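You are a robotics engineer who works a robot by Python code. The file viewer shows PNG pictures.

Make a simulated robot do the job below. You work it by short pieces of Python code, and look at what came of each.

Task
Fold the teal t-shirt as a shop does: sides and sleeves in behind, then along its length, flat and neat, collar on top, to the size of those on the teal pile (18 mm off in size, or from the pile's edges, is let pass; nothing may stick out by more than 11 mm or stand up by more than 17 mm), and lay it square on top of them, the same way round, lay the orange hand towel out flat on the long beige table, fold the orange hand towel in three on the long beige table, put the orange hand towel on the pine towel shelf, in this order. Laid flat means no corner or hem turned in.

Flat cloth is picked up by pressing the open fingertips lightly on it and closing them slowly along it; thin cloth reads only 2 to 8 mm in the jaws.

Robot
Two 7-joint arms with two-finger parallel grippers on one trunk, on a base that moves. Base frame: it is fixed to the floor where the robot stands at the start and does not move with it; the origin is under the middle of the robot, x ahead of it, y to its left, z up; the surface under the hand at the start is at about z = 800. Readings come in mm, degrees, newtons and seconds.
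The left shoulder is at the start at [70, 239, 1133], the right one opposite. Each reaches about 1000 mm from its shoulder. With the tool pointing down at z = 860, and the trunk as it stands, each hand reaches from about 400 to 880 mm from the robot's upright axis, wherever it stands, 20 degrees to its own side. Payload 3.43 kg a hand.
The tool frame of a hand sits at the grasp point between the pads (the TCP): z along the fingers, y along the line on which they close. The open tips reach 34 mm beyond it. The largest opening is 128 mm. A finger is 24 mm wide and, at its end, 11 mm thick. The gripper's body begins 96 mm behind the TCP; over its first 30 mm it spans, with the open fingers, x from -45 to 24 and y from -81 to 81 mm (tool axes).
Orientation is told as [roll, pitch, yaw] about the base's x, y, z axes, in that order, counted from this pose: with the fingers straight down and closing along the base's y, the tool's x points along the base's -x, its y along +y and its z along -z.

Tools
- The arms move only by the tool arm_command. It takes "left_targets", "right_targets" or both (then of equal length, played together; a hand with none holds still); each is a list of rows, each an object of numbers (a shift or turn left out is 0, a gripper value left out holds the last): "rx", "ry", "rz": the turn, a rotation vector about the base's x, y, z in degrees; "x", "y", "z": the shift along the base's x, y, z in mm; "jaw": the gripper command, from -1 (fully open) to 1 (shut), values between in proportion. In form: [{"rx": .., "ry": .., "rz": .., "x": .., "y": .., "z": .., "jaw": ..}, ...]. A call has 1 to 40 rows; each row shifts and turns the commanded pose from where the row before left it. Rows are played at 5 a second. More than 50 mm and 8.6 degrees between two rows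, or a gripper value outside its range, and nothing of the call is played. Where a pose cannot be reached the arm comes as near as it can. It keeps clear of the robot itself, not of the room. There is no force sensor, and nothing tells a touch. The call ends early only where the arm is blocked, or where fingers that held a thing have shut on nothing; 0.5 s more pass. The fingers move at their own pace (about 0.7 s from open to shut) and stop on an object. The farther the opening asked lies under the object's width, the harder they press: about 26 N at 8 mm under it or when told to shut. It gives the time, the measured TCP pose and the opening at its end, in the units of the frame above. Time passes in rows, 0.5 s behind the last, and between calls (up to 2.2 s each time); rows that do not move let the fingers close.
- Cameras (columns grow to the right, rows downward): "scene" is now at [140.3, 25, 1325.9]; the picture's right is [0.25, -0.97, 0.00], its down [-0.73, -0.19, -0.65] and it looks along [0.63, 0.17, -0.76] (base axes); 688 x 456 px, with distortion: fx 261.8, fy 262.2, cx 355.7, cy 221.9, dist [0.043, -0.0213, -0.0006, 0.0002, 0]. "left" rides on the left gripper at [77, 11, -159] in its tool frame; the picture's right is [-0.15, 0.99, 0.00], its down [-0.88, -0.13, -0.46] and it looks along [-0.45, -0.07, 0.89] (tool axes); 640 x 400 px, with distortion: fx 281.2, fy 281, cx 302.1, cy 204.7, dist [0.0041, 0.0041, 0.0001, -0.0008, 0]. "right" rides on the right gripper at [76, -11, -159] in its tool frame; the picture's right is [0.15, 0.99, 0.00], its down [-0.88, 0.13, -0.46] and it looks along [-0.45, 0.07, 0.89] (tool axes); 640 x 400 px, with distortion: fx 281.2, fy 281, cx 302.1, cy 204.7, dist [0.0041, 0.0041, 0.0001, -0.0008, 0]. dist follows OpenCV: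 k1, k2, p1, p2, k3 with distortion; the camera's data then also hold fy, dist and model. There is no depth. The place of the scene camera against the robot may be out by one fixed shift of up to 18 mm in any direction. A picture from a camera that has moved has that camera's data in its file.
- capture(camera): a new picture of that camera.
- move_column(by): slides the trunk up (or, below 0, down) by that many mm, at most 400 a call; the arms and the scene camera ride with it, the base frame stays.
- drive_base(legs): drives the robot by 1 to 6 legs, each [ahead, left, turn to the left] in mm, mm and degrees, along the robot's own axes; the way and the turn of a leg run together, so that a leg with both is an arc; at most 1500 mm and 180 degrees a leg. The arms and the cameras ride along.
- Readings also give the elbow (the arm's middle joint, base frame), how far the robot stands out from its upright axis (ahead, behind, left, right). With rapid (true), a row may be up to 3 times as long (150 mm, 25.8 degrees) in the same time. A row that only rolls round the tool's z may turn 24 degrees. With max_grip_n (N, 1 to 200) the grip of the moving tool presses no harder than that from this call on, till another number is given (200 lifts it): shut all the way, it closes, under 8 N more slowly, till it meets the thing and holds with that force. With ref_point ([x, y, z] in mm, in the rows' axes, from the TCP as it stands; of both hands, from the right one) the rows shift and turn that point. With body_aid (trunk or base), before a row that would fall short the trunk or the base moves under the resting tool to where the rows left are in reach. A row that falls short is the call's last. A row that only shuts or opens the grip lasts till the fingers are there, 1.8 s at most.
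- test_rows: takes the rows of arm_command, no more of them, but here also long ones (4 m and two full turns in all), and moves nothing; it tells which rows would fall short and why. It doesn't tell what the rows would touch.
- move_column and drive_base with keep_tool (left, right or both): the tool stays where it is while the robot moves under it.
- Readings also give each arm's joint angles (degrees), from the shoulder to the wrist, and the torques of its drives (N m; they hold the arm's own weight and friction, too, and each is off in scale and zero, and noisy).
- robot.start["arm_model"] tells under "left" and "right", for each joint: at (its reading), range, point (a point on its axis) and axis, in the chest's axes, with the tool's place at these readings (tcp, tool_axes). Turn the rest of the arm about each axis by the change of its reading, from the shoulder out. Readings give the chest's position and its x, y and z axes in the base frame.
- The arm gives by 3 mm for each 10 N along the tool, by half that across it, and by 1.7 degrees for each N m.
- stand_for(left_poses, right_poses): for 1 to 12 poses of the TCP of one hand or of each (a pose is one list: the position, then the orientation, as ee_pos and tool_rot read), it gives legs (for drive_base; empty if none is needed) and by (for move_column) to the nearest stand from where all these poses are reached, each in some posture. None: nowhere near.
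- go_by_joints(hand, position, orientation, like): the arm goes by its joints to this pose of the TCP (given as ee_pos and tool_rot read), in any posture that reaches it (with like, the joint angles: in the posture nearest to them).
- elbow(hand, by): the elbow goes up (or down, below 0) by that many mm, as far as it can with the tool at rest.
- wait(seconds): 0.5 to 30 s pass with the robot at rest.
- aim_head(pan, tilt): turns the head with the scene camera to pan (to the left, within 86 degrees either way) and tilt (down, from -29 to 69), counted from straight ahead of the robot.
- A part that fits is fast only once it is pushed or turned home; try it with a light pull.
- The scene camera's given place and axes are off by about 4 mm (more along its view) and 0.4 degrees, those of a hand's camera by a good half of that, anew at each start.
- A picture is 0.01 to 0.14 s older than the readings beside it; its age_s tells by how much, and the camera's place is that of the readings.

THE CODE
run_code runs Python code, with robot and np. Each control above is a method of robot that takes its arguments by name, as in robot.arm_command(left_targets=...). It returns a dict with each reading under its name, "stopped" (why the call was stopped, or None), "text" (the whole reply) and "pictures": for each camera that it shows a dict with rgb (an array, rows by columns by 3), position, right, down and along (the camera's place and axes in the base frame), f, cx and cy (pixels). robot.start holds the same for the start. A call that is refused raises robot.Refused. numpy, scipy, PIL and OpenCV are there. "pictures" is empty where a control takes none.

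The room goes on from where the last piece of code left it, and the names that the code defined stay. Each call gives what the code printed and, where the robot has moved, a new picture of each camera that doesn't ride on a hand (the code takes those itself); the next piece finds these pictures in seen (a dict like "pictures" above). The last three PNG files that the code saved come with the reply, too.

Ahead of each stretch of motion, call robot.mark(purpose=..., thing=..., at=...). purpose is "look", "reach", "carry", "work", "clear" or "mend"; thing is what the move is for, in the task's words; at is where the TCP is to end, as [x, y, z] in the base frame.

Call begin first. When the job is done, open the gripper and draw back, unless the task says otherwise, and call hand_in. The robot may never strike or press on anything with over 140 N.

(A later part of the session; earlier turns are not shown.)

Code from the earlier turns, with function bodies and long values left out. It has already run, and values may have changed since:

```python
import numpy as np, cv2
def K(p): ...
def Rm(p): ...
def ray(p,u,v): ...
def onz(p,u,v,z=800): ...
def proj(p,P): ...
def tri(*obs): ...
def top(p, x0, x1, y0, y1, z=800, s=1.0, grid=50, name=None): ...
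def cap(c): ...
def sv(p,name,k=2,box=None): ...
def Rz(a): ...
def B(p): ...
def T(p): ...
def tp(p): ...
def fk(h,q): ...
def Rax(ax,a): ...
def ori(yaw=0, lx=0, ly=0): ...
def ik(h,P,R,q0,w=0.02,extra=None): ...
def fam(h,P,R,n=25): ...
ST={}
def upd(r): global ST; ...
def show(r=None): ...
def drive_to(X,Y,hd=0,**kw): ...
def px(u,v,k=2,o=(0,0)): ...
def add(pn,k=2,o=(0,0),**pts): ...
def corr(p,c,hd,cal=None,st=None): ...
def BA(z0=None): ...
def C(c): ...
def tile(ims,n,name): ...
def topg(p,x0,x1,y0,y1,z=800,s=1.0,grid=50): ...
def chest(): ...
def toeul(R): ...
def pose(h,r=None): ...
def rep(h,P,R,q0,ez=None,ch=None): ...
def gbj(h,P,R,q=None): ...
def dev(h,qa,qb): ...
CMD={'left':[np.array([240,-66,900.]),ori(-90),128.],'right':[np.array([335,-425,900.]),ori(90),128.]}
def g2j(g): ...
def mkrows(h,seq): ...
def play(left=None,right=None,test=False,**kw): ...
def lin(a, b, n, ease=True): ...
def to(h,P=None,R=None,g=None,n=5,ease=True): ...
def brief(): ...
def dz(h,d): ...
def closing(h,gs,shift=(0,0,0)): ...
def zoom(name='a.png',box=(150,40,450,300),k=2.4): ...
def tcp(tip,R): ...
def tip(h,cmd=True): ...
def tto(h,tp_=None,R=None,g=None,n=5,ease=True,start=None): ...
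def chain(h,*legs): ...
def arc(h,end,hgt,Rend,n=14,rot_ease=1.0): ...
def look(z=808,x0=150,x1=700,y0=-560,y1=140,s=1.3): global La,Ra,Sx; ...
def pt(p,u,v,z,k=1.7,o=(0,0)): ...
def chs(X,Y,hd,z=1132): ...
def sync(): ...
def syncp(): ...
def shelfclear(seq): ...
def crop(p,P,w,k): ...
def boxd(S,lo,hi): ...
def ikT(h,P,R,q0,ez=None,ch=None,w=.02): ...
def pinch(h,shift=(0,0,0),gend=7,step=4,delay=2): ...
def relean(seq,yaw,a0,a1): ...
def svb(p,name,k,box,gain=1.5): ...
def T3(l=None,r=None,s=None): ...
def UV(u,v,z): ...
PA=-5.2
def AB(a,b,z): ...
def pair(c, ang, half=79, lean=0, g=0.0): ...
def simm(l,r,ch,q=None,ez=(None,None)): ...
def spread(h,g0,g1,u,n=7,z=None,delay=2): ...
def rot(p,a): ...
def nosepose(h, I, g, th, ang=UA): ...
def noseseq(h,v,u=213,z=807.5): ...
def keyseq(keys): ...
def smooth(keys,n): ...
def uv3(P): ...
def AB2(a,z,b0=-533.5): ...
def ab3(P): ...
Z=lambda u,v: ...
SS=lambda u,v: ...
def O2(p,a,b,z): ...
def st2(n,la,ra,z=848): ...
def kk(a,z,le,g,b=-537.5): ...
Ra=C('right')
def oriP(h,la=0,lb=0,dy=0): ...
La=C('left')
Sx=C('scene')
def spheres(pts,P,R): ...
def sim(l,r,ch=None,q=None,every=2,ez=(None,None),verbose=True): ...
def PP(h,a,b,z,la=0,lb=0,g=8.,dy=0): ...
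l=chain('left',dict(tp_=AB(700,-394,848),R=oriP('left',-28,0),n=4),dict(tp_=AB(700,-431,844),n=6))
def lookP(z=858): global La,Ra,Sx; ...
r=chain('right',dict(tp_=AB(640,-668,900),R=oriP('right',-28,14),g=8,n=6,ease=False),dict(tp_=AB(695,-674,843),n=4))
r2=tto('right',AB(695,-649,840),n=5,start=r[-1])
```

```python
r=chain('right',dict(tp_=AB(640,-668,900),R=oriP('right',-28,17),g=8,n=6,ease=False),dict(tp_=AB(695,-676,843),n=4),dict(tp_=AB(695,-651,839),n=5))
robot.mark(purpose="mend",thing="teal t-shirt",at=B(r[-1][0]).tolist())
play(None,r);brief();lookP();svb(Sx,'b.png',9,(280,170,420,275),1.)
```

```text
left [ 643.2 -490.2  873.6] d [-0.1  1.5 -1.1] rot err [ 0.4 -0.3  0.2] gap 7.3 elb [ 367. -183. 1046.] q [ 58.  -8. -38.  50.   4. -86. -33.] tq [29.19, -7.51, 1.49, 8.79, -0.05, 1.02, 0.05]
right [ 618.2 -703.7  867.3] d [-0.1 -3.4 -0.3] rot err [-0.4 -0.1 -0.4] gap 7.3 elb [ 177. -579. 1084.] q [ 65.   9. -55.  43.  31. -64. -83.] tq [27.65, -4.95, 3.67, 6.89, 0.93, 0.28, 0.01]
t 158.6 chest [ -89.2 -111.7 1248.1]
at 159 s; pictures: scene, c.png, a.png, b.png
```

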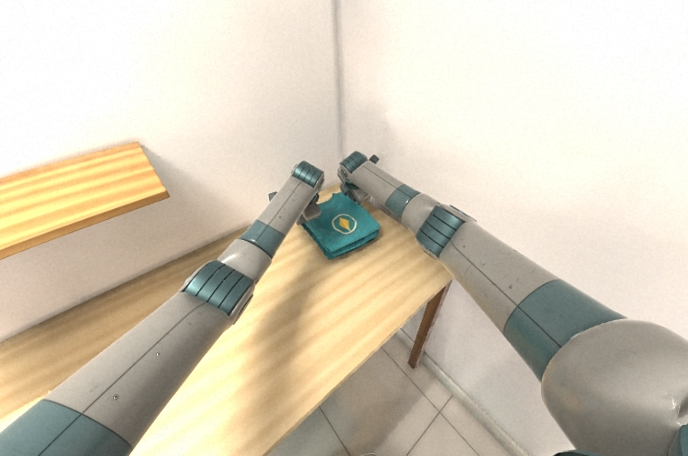

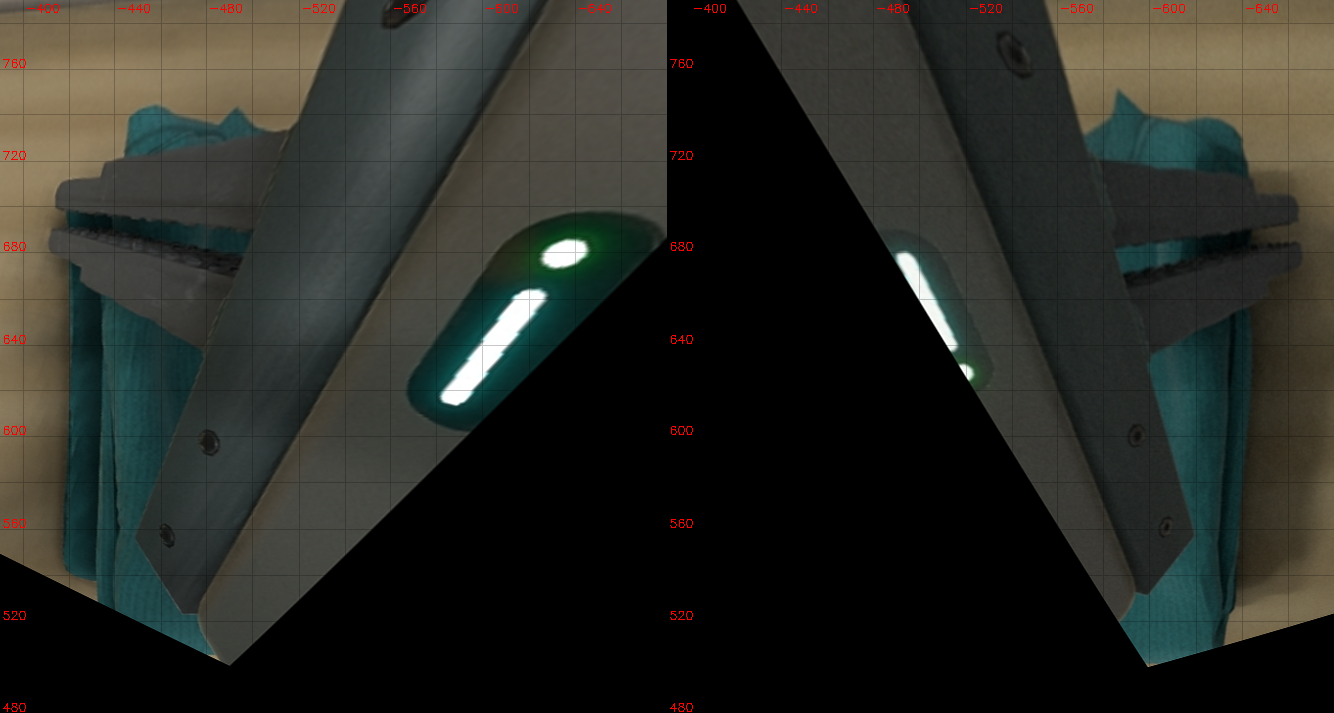

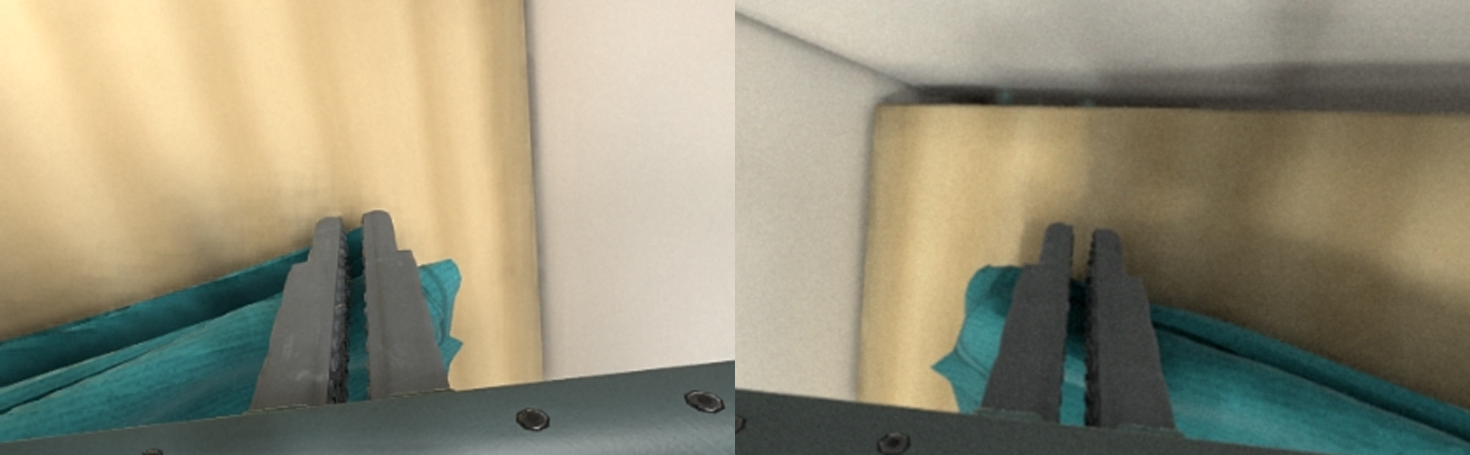

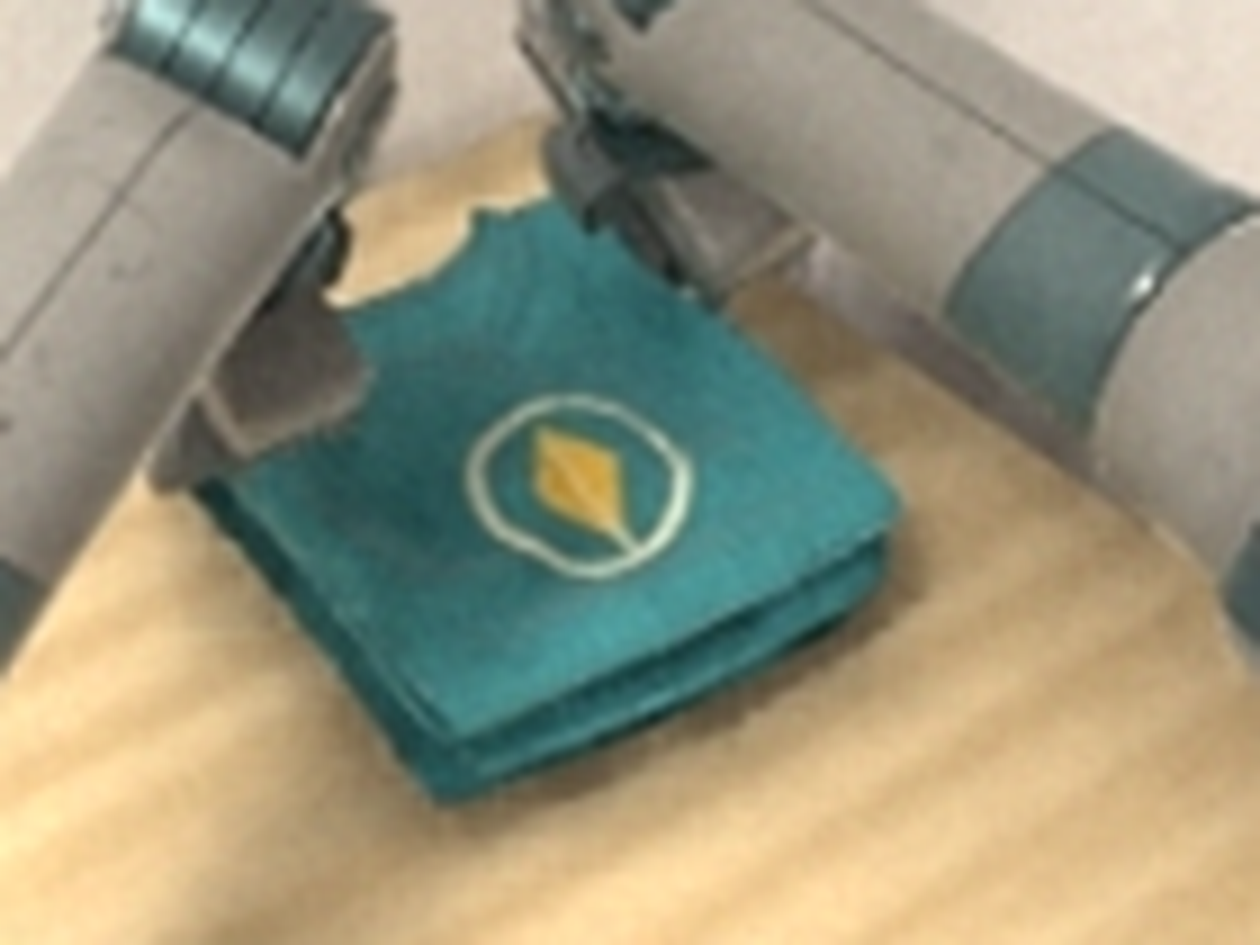

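```python
l=chain('left',dict(tp_=AB(698,-408,850),n=3),dict(tp_=AB(660,-410,915),n=4,ease=False),dict(tp_=AB(560,-440,935),R=oriP('left',-22,0),n=5))
r=chain('right',dict(tp_=AB(694,-670,846),n=3),dict(tp_=AB(660,-668,915),n=4,ease=False),dict(tp_=AB(560,-632,935),R=oriP('right',-22,4),n=5))
sim(l,r,every=4)
robot.mark(purpose="clear",thing="teal t-shirt",at=B(l[-1][0]).tolist())
play(l,r);brief();lookP();svb(Sx,'b.png',9,(280,170,420,275),1.)
```

```text
0  l q[57, -7, -38, 51, 5, -87, -33] e0 el[372, -181, 1041] r q[65, 9, -54, 42, 32, -63, -84] e0 el[181, -581, 1085] rw/bw/shelf/arms/table [56, 139, 119, 76, 101]
4  l q[55, -5, -38, 64, 5, -97, -33] e0 el[377, -162, 1028] r q[65, 14, -54, 52, 33, -70, -83] e0 el[160, -611, 1089] rw/bw/shelf/arms/table [46, 159, 111, 103, 141]
8  l q[55, -7, -38, 73, 6, -108, -31] e0 el[366, -174, 1026] r q[64, 21, -51, 69, 39, -83, -80] e0 el[120, -651, 1086] rw/bw/shelf/arms/table [47, 210, 125, 97, 149]
11  l q[55, -9, -41, 78, 11, -115, -25] e0 el[356, -187, 1028] r q[61, 27, -47, 81, 49, -91, -77] e0 el[82, -676, 1076] rw/bw/shelf/arms/table [46, 265, 144, 89, 151]
left [ 504.4 -487.6  965.2] d [-0.7  0.2 -1.3] rot err [ 0.2 -0.2  0.3] gap 7.3 elb [ 340. -190. 1021.] q [  54.  -11.  -38.   78.    6. -116.  -28.] tq [26.24, -6.76, 2.73, 6.64, -0.28, -0.02, -0.11]
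right [ 487.6 -676.4  965.1] d [-0.3  0.3 -1.3] rot err [-0.3 -0.  -0. ] gap 7.3 elb [  79. -671. 1075.] q [ 61.  26. -46.  82.  48. -92. -78.] tq [26.37, 3.28, 6.9, 4.61, -0.15, 0.12, 0.01]
t 161.6 chest [ -89.8 -112.1 1248.1]
at 162 s; pictures: scene, c.png, a.png, b.png
```

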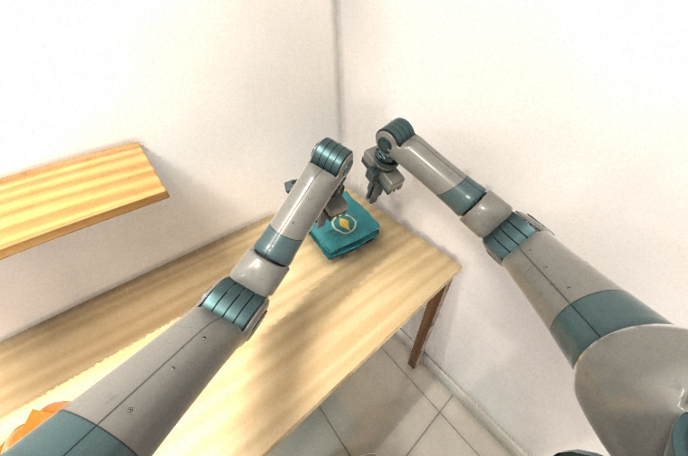

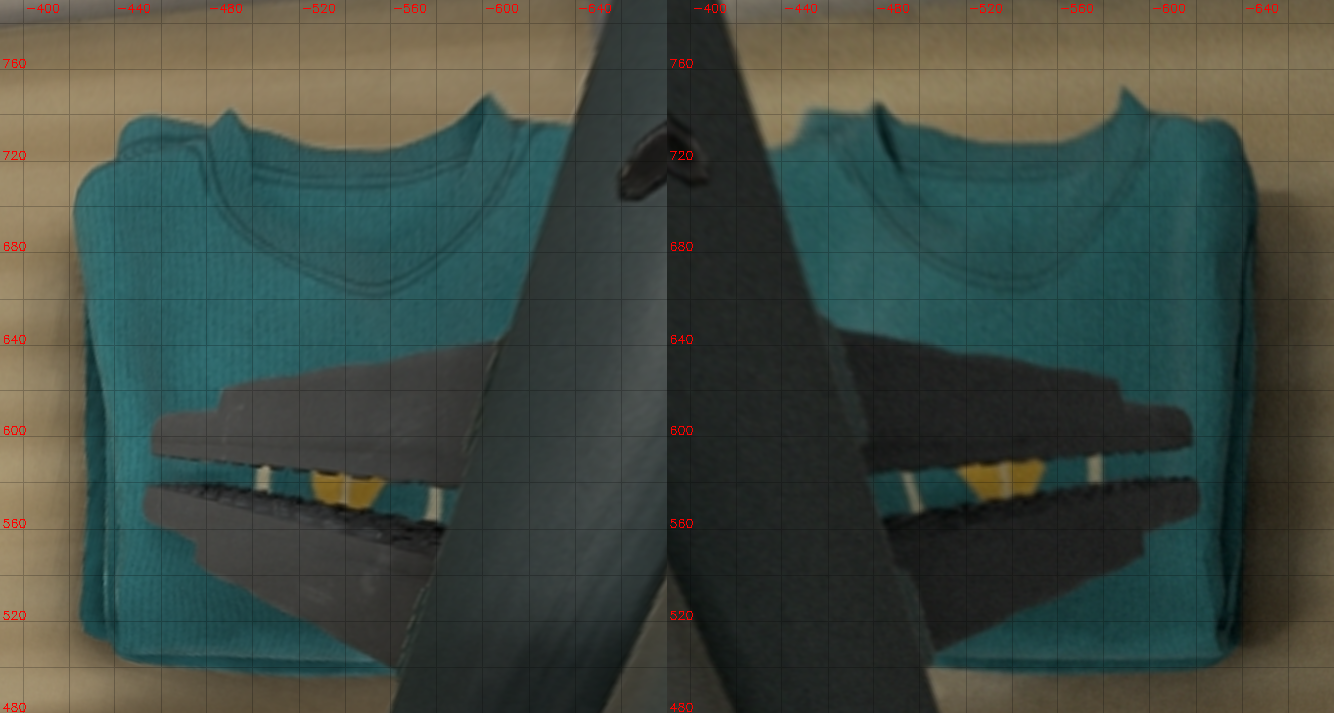

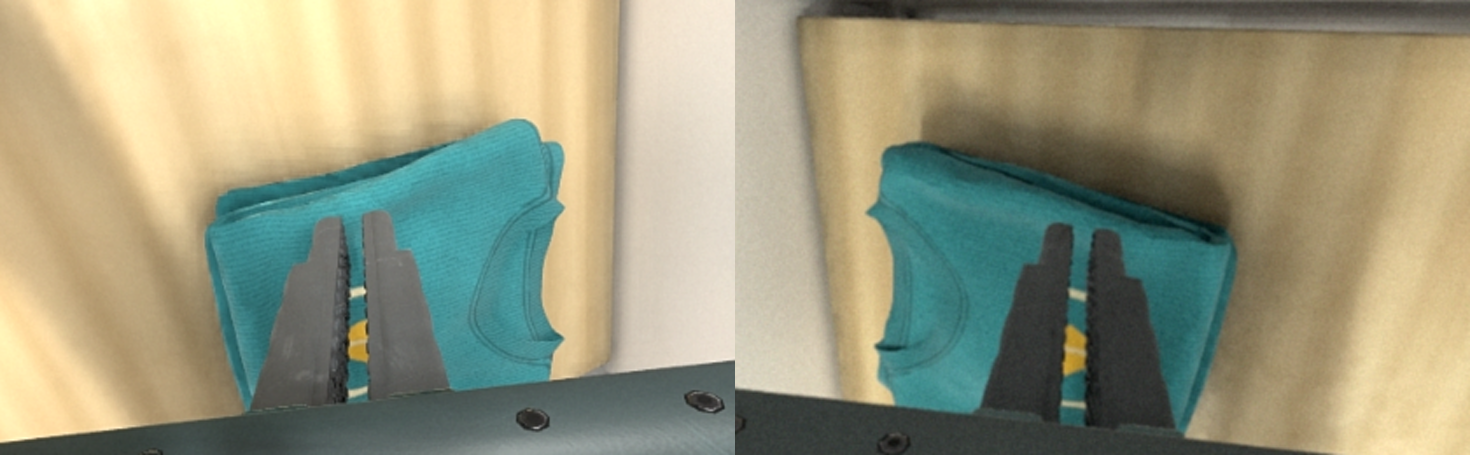

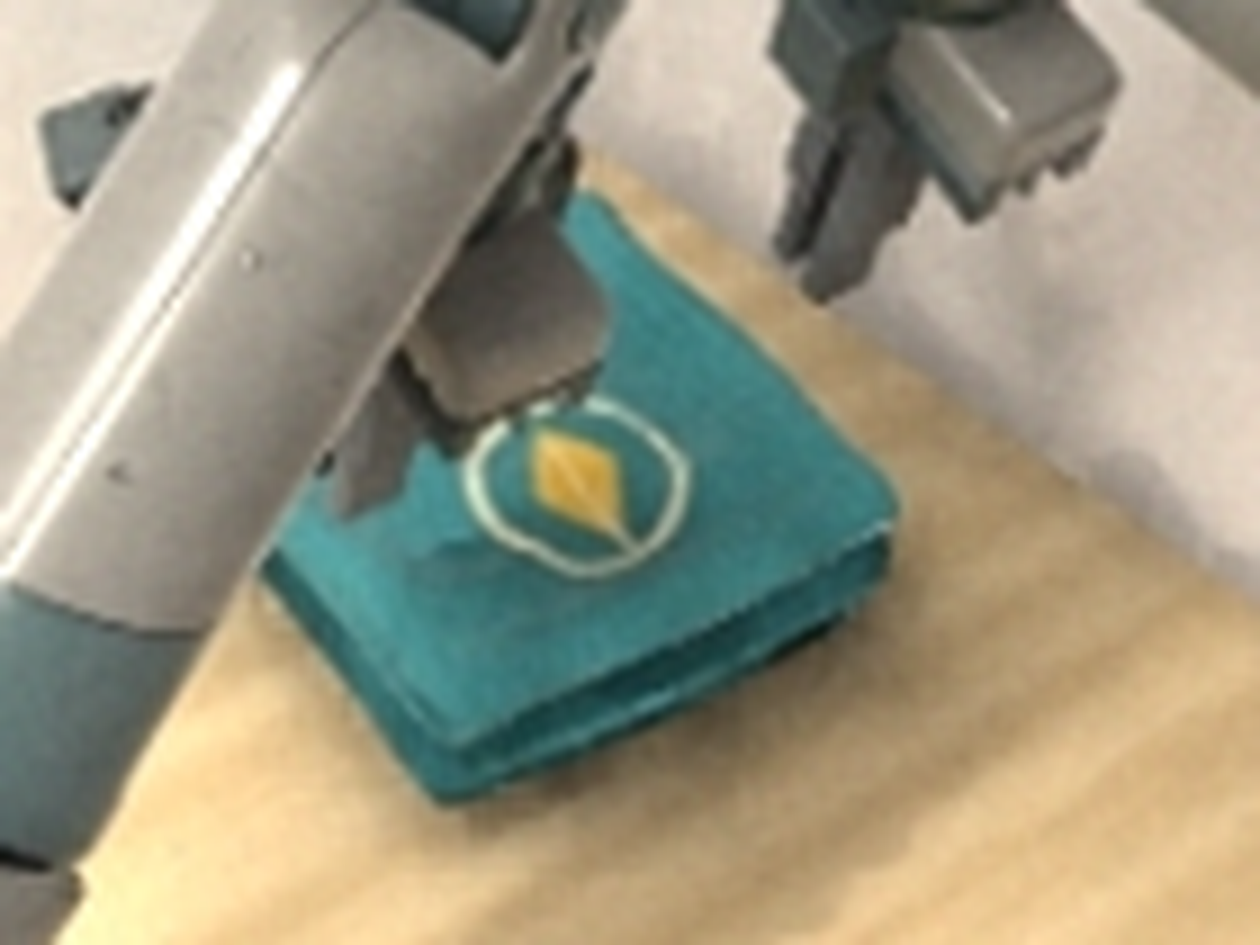

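```python
syncp()
l=chain('left',dict(tp_=AB(670,-400,900),R=oriP('left',-30,0),n=6,ease=False),dict(tp_=AB(697,-400,850),n=5))
r=chain('right',dict(tp_=AB(685,-622,895),R=oriP('right',-28,6),g=0,n=6,ease=False),dict(tp_=AB(700,-622,852),n=5))
l2=tto('left',AB(697,-473,850),n=9,start=l[-1])
sim(l+l2,r+[r[-1]]*9,every=4)
```

```text
0  l q[54, -9, -38, 77, 6, -113, -29] e0 el[349, -186, 1019] r q[61, 24, -47, 77, 46, -89, -79] e0 el[95, -665, 1074] rw/bw/shelf/arms/table [48, 250, 148, 93, 142]
4  l q[54, -5, -39, 72, 5, -103, -32] e0 el[372, -158, 1018] r q[65, 15, -49, 57, 42, -76, -85] e0 el[152, -620, 1089] rw/bw/shelf/arms/table [52, 188, 117, 110, 143]
8  l q[54, -4, -39, 65, 4, -94, -33] e0 el[376, -152, 1017] r q[66, 10, -49, 45, 41, -68, -89] e0 el[178, -591, 1094] rw/bw/shelf/arms/table [52, 156, 115, 113, 133]
12  l q[55, -5, -39, 58, 4, -89, -33] e0 el[372, -164, 1025] r q[66, 8, -49, 40, 41, -65, -91] e0 el[185, -581, 1094] rw/bw/shelf/arms/table [52, 147, 122, 100, 115]
16  l q[59, -11, -39, 46, 3, -84, -31] e0 el[361, -203, 1056] r q[66, 8, -49, 40, 41, -65, -91] e0 el[185, -581, 1094] rw/bw/shelf/arms/table [52, 151, 131, 61, 115]
19  l q[62, -14, -39, 38, 3, -80, -31] e0 el[353, -226, 1079] r q[66, 8, -49, 40, 41, -65, -91] e0 el[185, -581, 1094] rw/bw/shelf/arms/table [52, 153, 132, 40, 115]
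at 162 s; pictures: none, as the robot has not moved
```

```python
robot.mark(purpose="mend",thing="teal t-shirt",at=B(l2[-1][0]).tolist())
play(l,r);brief()
for i in range(3):
    P,R=pose('right')
    if (P-CMD['right'][0])[2]>0.9: break
    play(None,tto('right',tip('right')+[0,0,-3],n=2));print('tip z',tip('right',False)[2].round(1),(pose('right')[0]-CMD['right'][0]).round(1),ST['right_joint torques'])
lookP()
```

```text
left [ 641.1 -460.3  880.1] d [ 0.2 -0.3  0.7] rot err [-0.2 -0.4  0.3] gap 7.3 elb [ 372. -150. 1017.] q [ 54.  -4. -39.  61.   3. -91. -32.] tq [27.86, -4.51, 2.28, 7.97, -0.59, 0.1, -0.06]
right [ 625.2 -678.1  884.4] d [ 0.  -0.1  2.6] rot err [ 0.2 -0.1 -0.1] gap 0.0 elb [ 181. -579. 1095.] q [ 66.   9. -49.  42.  41. -66. -90.] tq [27.67, -0.05, 3.18, 4.4, -0.21, 0.25, -0.04]
t 165.1 chest [ -89.9 -111.  1248.1]
at 165 s; pictures: scene, c.png, a.png
```

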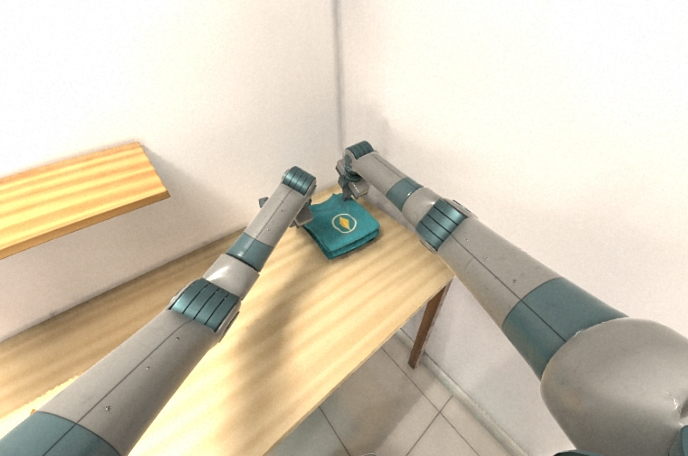

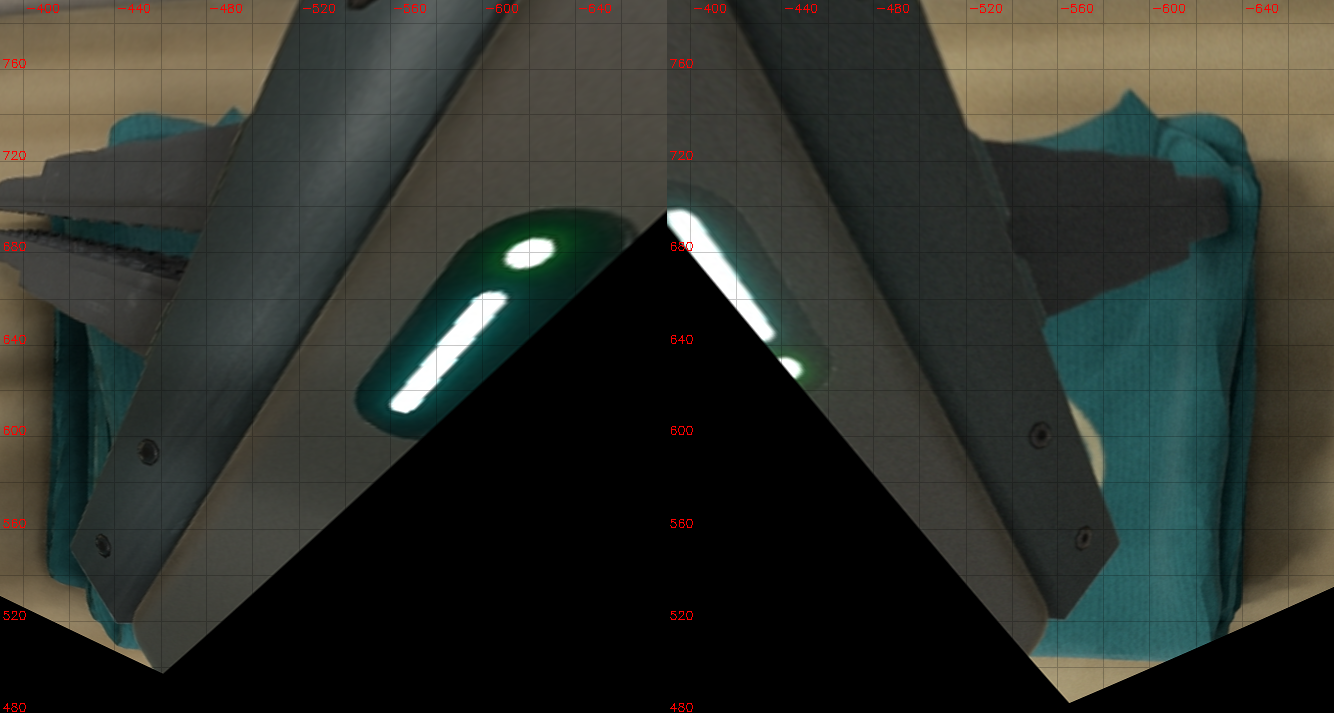

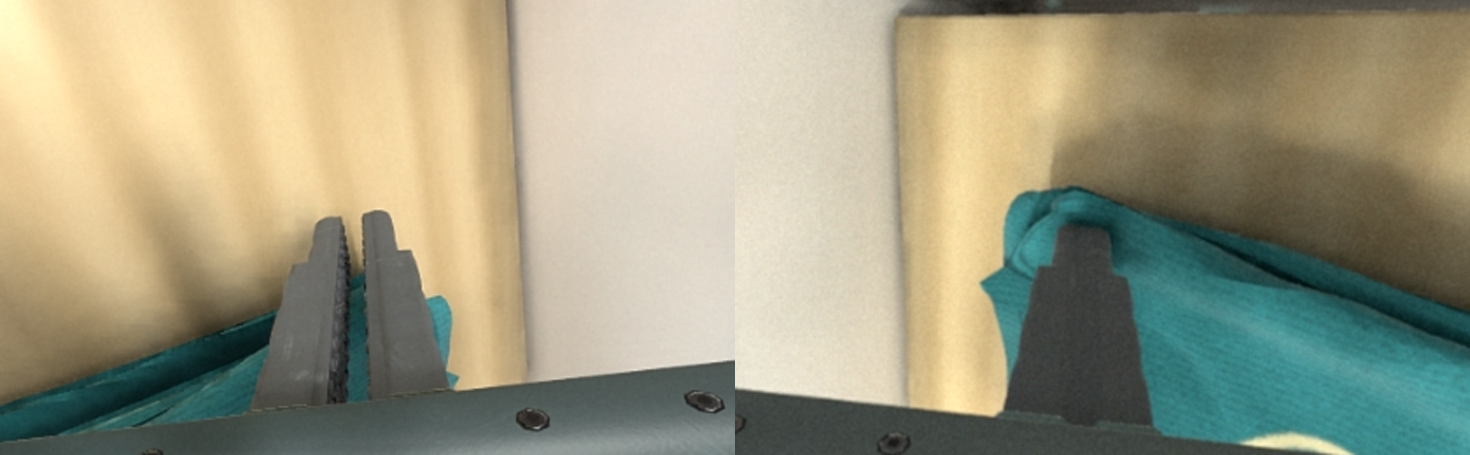

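```python
import inspect
brief()
print(len(l2))
for r in l2: print(np.round(r[0],1), r[2] if len(r)>2 else None)
```

```text
left [ 641.1 -460.3  880.1] d [ 0.2 -0.3  0.7] rot err [-0.2 -0.4  0.3] gap 7.3 elb [ 372. -150. 1017.] q [ 54.  -4. -39.  61.   3. -91. -32.] tq [27.86, -4.51, 2.28, 7.97, -0.59, 0.1, -0.06]
right [ 625.2 -678.1  884.4] d [ 0.  -0.1  2.6] rot err [ 0.2 -0.1 -0.1] gap 0.0 elb [ 181. -579. 1095.] q [ 66.   9. -49.  42.  41. -66. -90.] tq [27.67, -0.05, 3.18, 4.4, -0.21, 0.25, -0.04]
t 165.1 chest [ -89.9 -111.  1248.1]
9
[ 640.5 -464.7  879.4] 8
[ 639.9 -472.   879.4] 8
[ 639.  -481.   879.4] 8
[ 638.1 -491.1  879.4] 8
[ 637.2 -501.6  879.4] 8
[ 636.2 -511.7  879.4] 8
[ 635.4 -520.7  879.4] 8
[ 634.8 -528.   879.4] 8
[ 634.3 -532.7  879.4] 8
at 165 s; pictures: none, as the robot has not moved
```

```python
Sx=C('scene'); La=C('left'); Ra=C('right')
from PIL import Image
def up(p,k): 
    im=Image.fromarray(p['rgb']); return im.resize((int(im.width*k),int(im.height*k)),Image.BICUBIC)
up(Sx,2).save('a.png'); up(La,2).save('b.png'); up(Ra,2).save('c.png')
print(ab3(tip('left')), ab3(tip('right')))
```

```text
[ 697. -400.  850.] [ 700. -622.  852.]
at 165 s; pictures: a.png, b.png, c.png
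```

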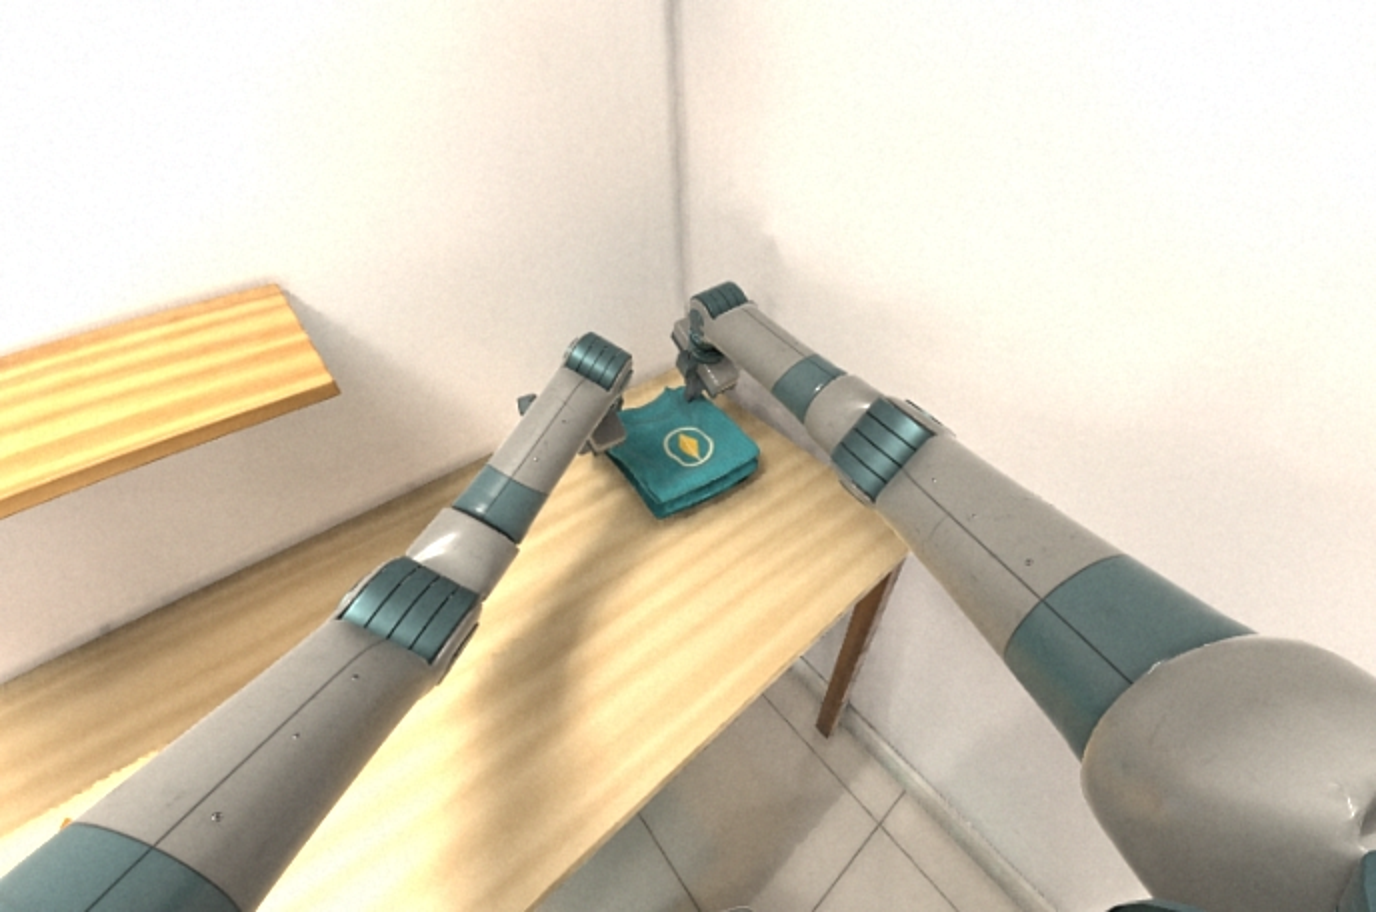

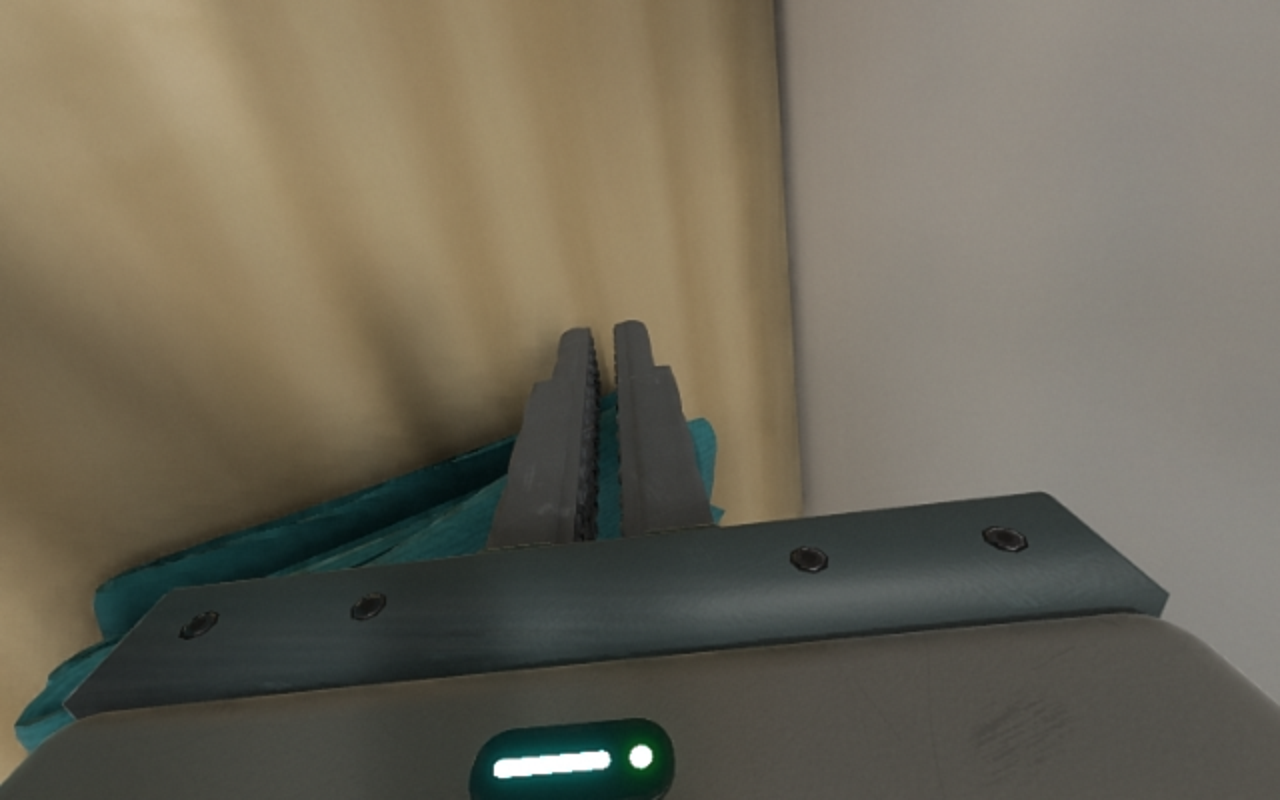

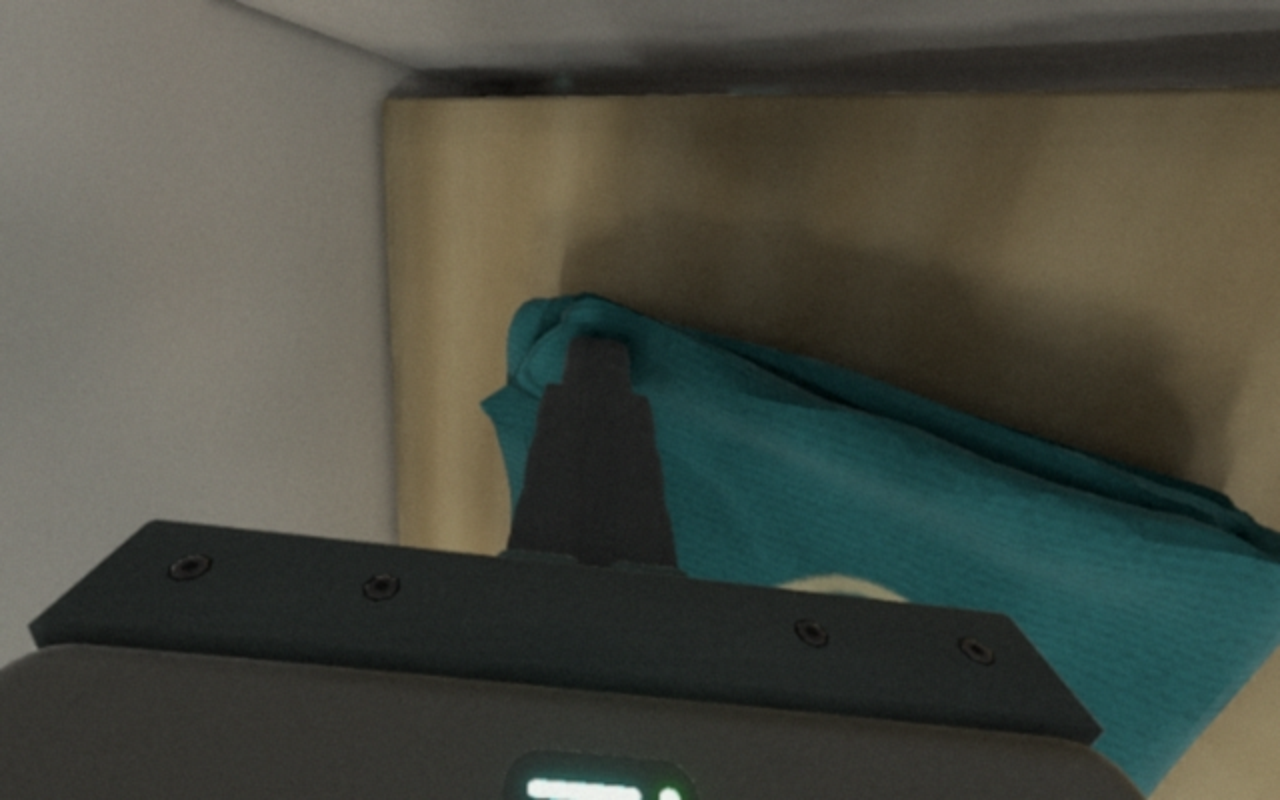

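```python
robot.mark(purpose='mend',thing='teal t-shirt',at=B(tcp(AB(697,-473,851.5),oriP('left',-30,0))).tolist())
l2=tto('left',AB(697,-473,851.5),oriP('left',-30,0),8,9)
play(left=l2)
brief()
Sx=C('scene'); La=C('left'); Ra=C('right')
up(La,2).save('b.png'); up(Ra,2).save('c.png'); zoom('a.png',(260,140,420,280),6)
```

```text
left [ 634.1 -533.4  881.5] d [-0.2 -0.7  0.6] rot err [-0.1 -0.4  0.3] gap 7.3 elb [ 350. -223. 1079.] q [ 62. -14. -39.  38.   2. -81. -30.] tq [28.71, -5.63, 1.15, 8.25, -0.53, 0.19, -0.04]
right [ 625.3 -678.2  884.5] d [ 0.1 -0.1  2.7] rot err [ 0.2 -0.1 -0.1] gap 0.0 elb [ 181. -579. 1094.] q [ 66.   9. -49.  42.  41. -66. -90.] tq [27.46, 0.51, 3.21, 4.36, -0.21, 0.23, -0.05]
t 167.9 chest [ -89.9 -111.2 1248.1]
at 169 s; pictures: scene, b.png, c.png, a.png
```

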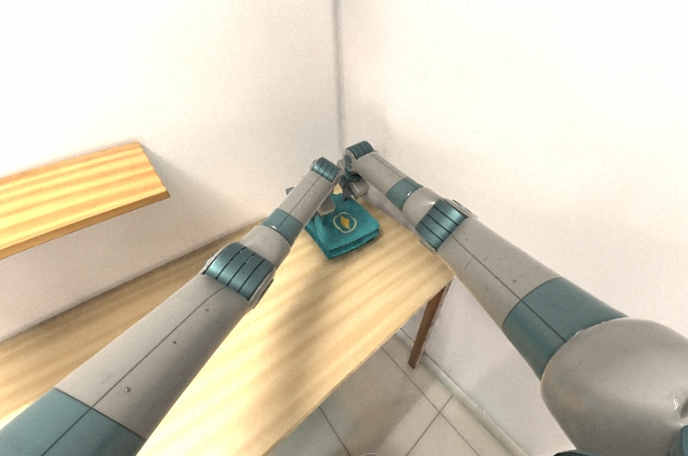

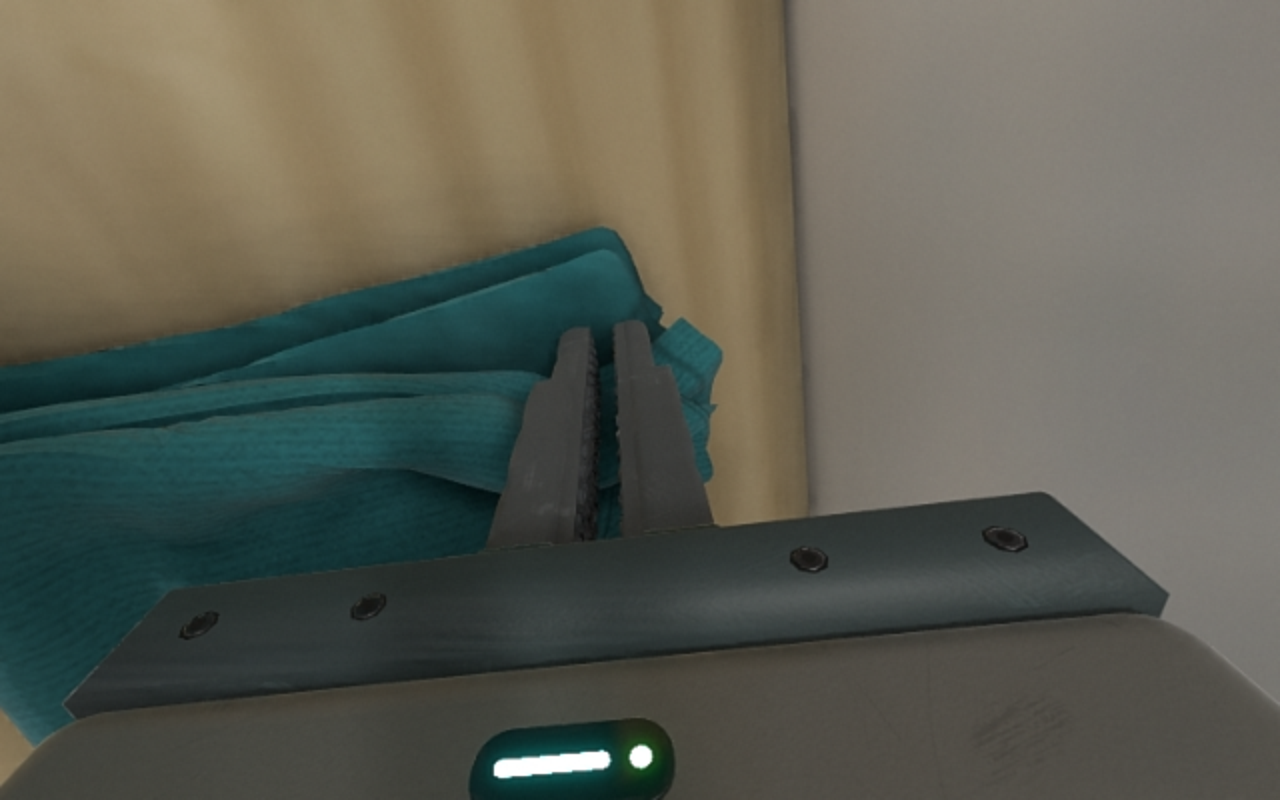

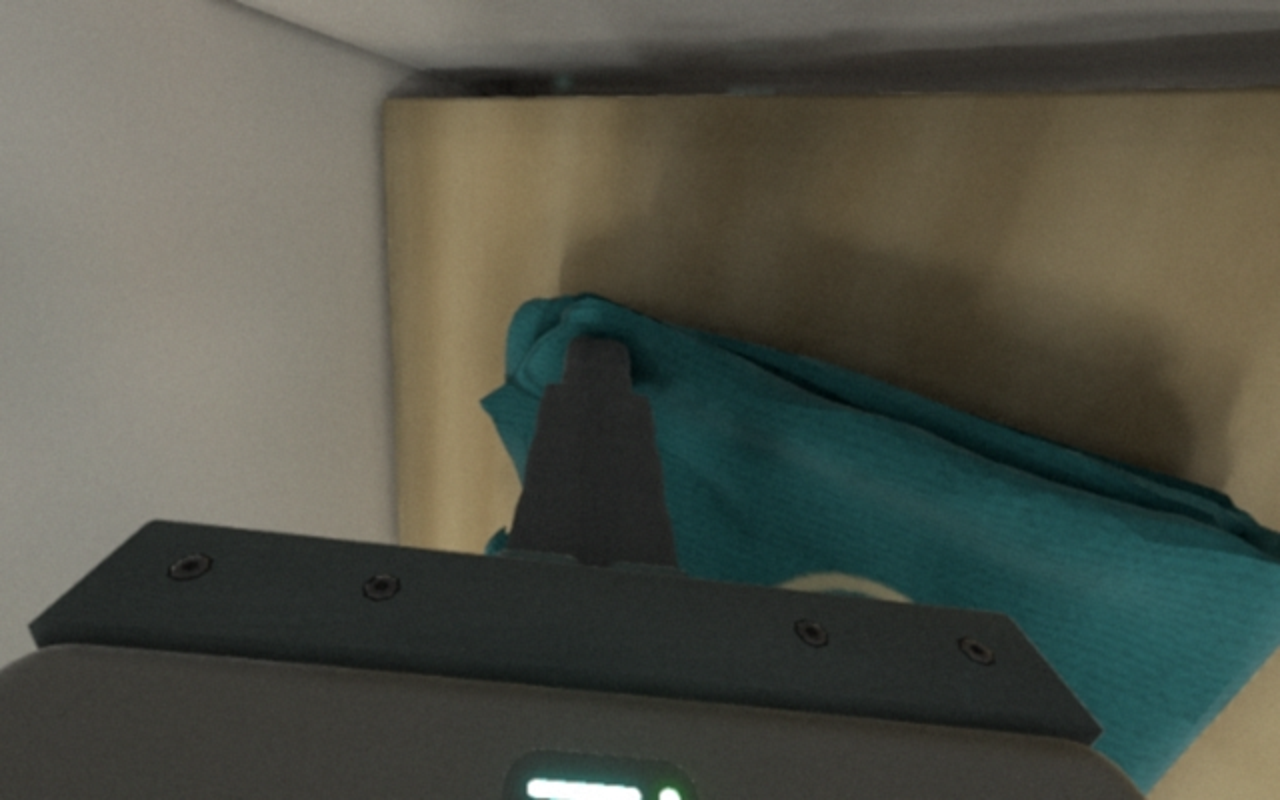

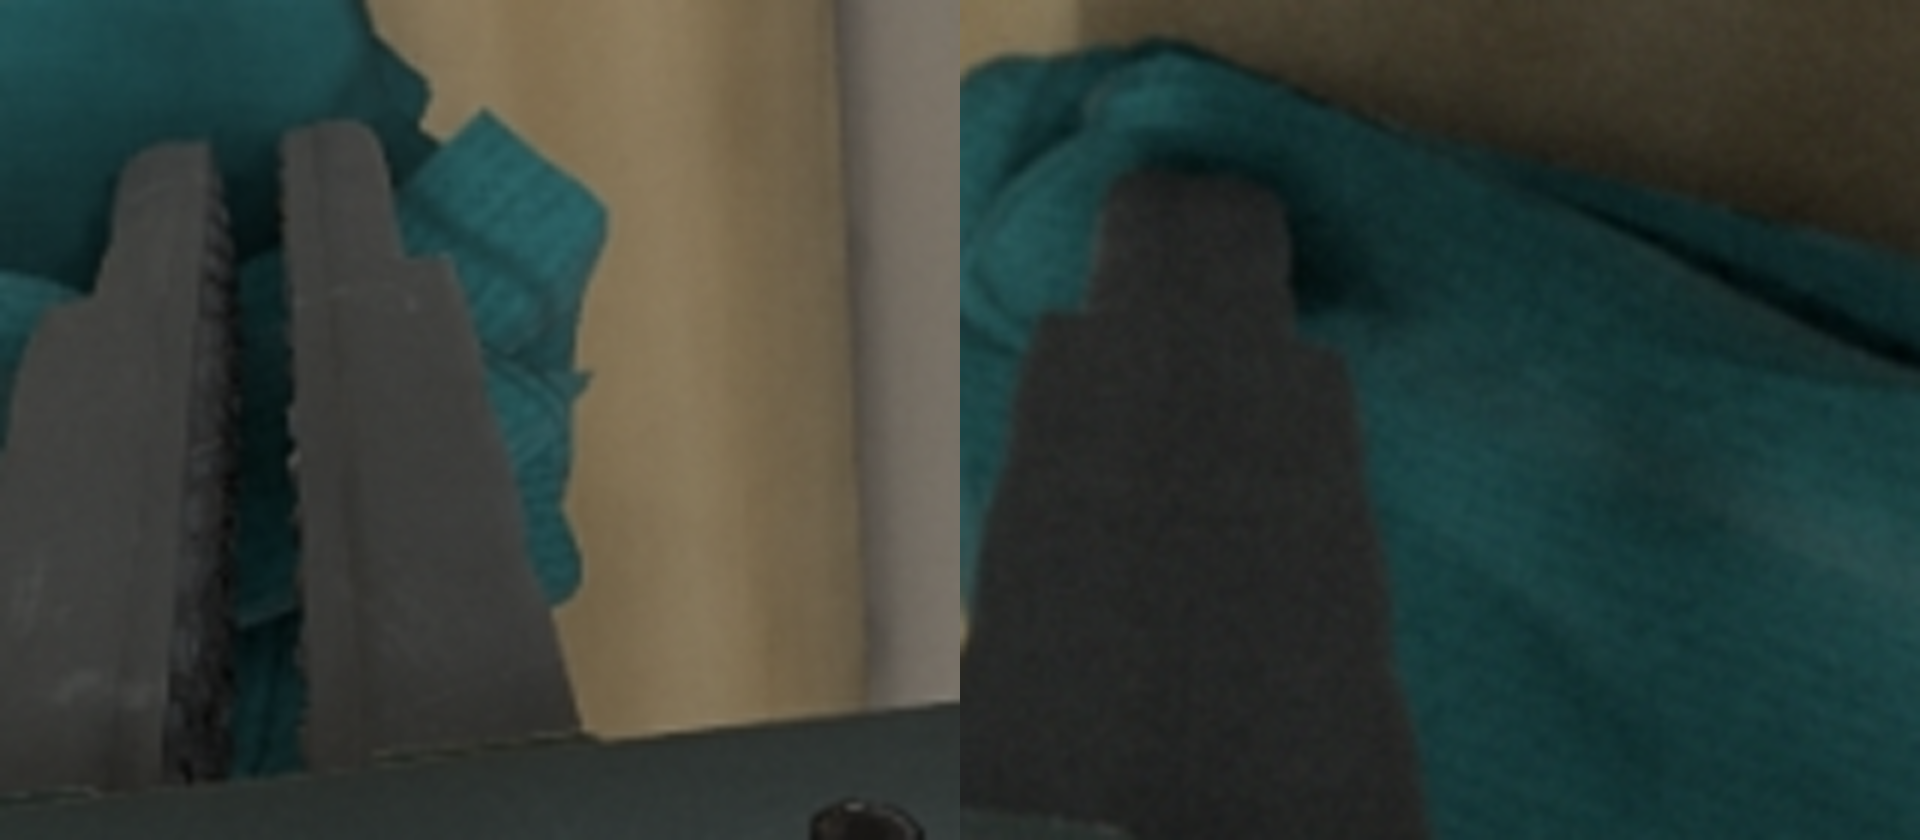

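```python
robot.mark(purpose='mend',thing='teal t-shirt',at=B(tcp(AB(660,-420,915),oriP('left',-30,0))).tolist())
l=chain('left',dict(tp_=AB(697,-425,853),R=oriP('left',-30,0),g=8,n=5),dict(tp_=AB(640,-425,915),R=oriP('left',-28,0),g=8,n=5))
sim(l,None)
```

```text
0  l q[61, -13, -39, 40, 3, -81, -31] e0 el[356, -219, 1072] rw/bw/shelf/arms/table [52, 152, 132, 46, 117]
2  l q[58, -9, -39, 49, 3, -86, -32] e0 el[364, -194, 1049] rw/bw/shelf/arms/table [52, 150, 128, 69, 117]
4  l q[56, -7, -39, 54, 3, -88, -32] e0 el[369, -177, 1035] rw/bw/shelf/arms/table [52, 148, 124, 87, 118]
6  l q[56, -7, -39, 61, 4, -94, -32] e0 el[368, -174, 1030] rw/bw/shelf/arms/table [52, 154, 124, 87, 119]
8  l q[55, -7, -39, 68, 4, -102, -32] e0 el[366, -174, 1028] rw/bw/shelf/arms/table [52, 154, 125, 90, 119]
9  l q[55, -7, -38, 70, 4, -104, -31] e0 el[366, -175, 1028] rw/bw/shelf/arms/table [52, 154, 125, 88, 119]
at 169 s; pictures: none, as the robot has not moved
```

```python
play(left=l)
brief()
Sx=C('scene'); La=C('left'); Ra=C('right')
up(La,2).save('b.png'); up(Ra,2).save('c.png'); svb(Sx,'a.png',7,(270,160,410,280),1.2)
```

```text
left [ 582.4 -480.5  945.2] d [-0.5 -0.7  0.2] rot err [-0.1 -0.6  0.2] gap 7.3 elb [ 362. -172. 1027.] q [  55.   -7.  -39.   70.    3. -104.  -31.] tq [27.64, -5.82, 2.56, 7.0, -0.55, 0.29, -0.05]
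right [ 625.4 -678.1  884.5] d [ 0.2 -0.1  2.7] rot err [ 0.2 -0.1 -0.1] gap 0.0 elb [ 181. -579. 1095.] q [ 66.   9. -49.  42.  41. -66. -90.] tq [27.37, 0.27, 3.16, 4.35, -0.18, 0.17, -0.05]
t 174.4 chest [ -89.9 -111.1 1248.1]
at 174 s; pictures: scene, b.png, c.png, a.png
```

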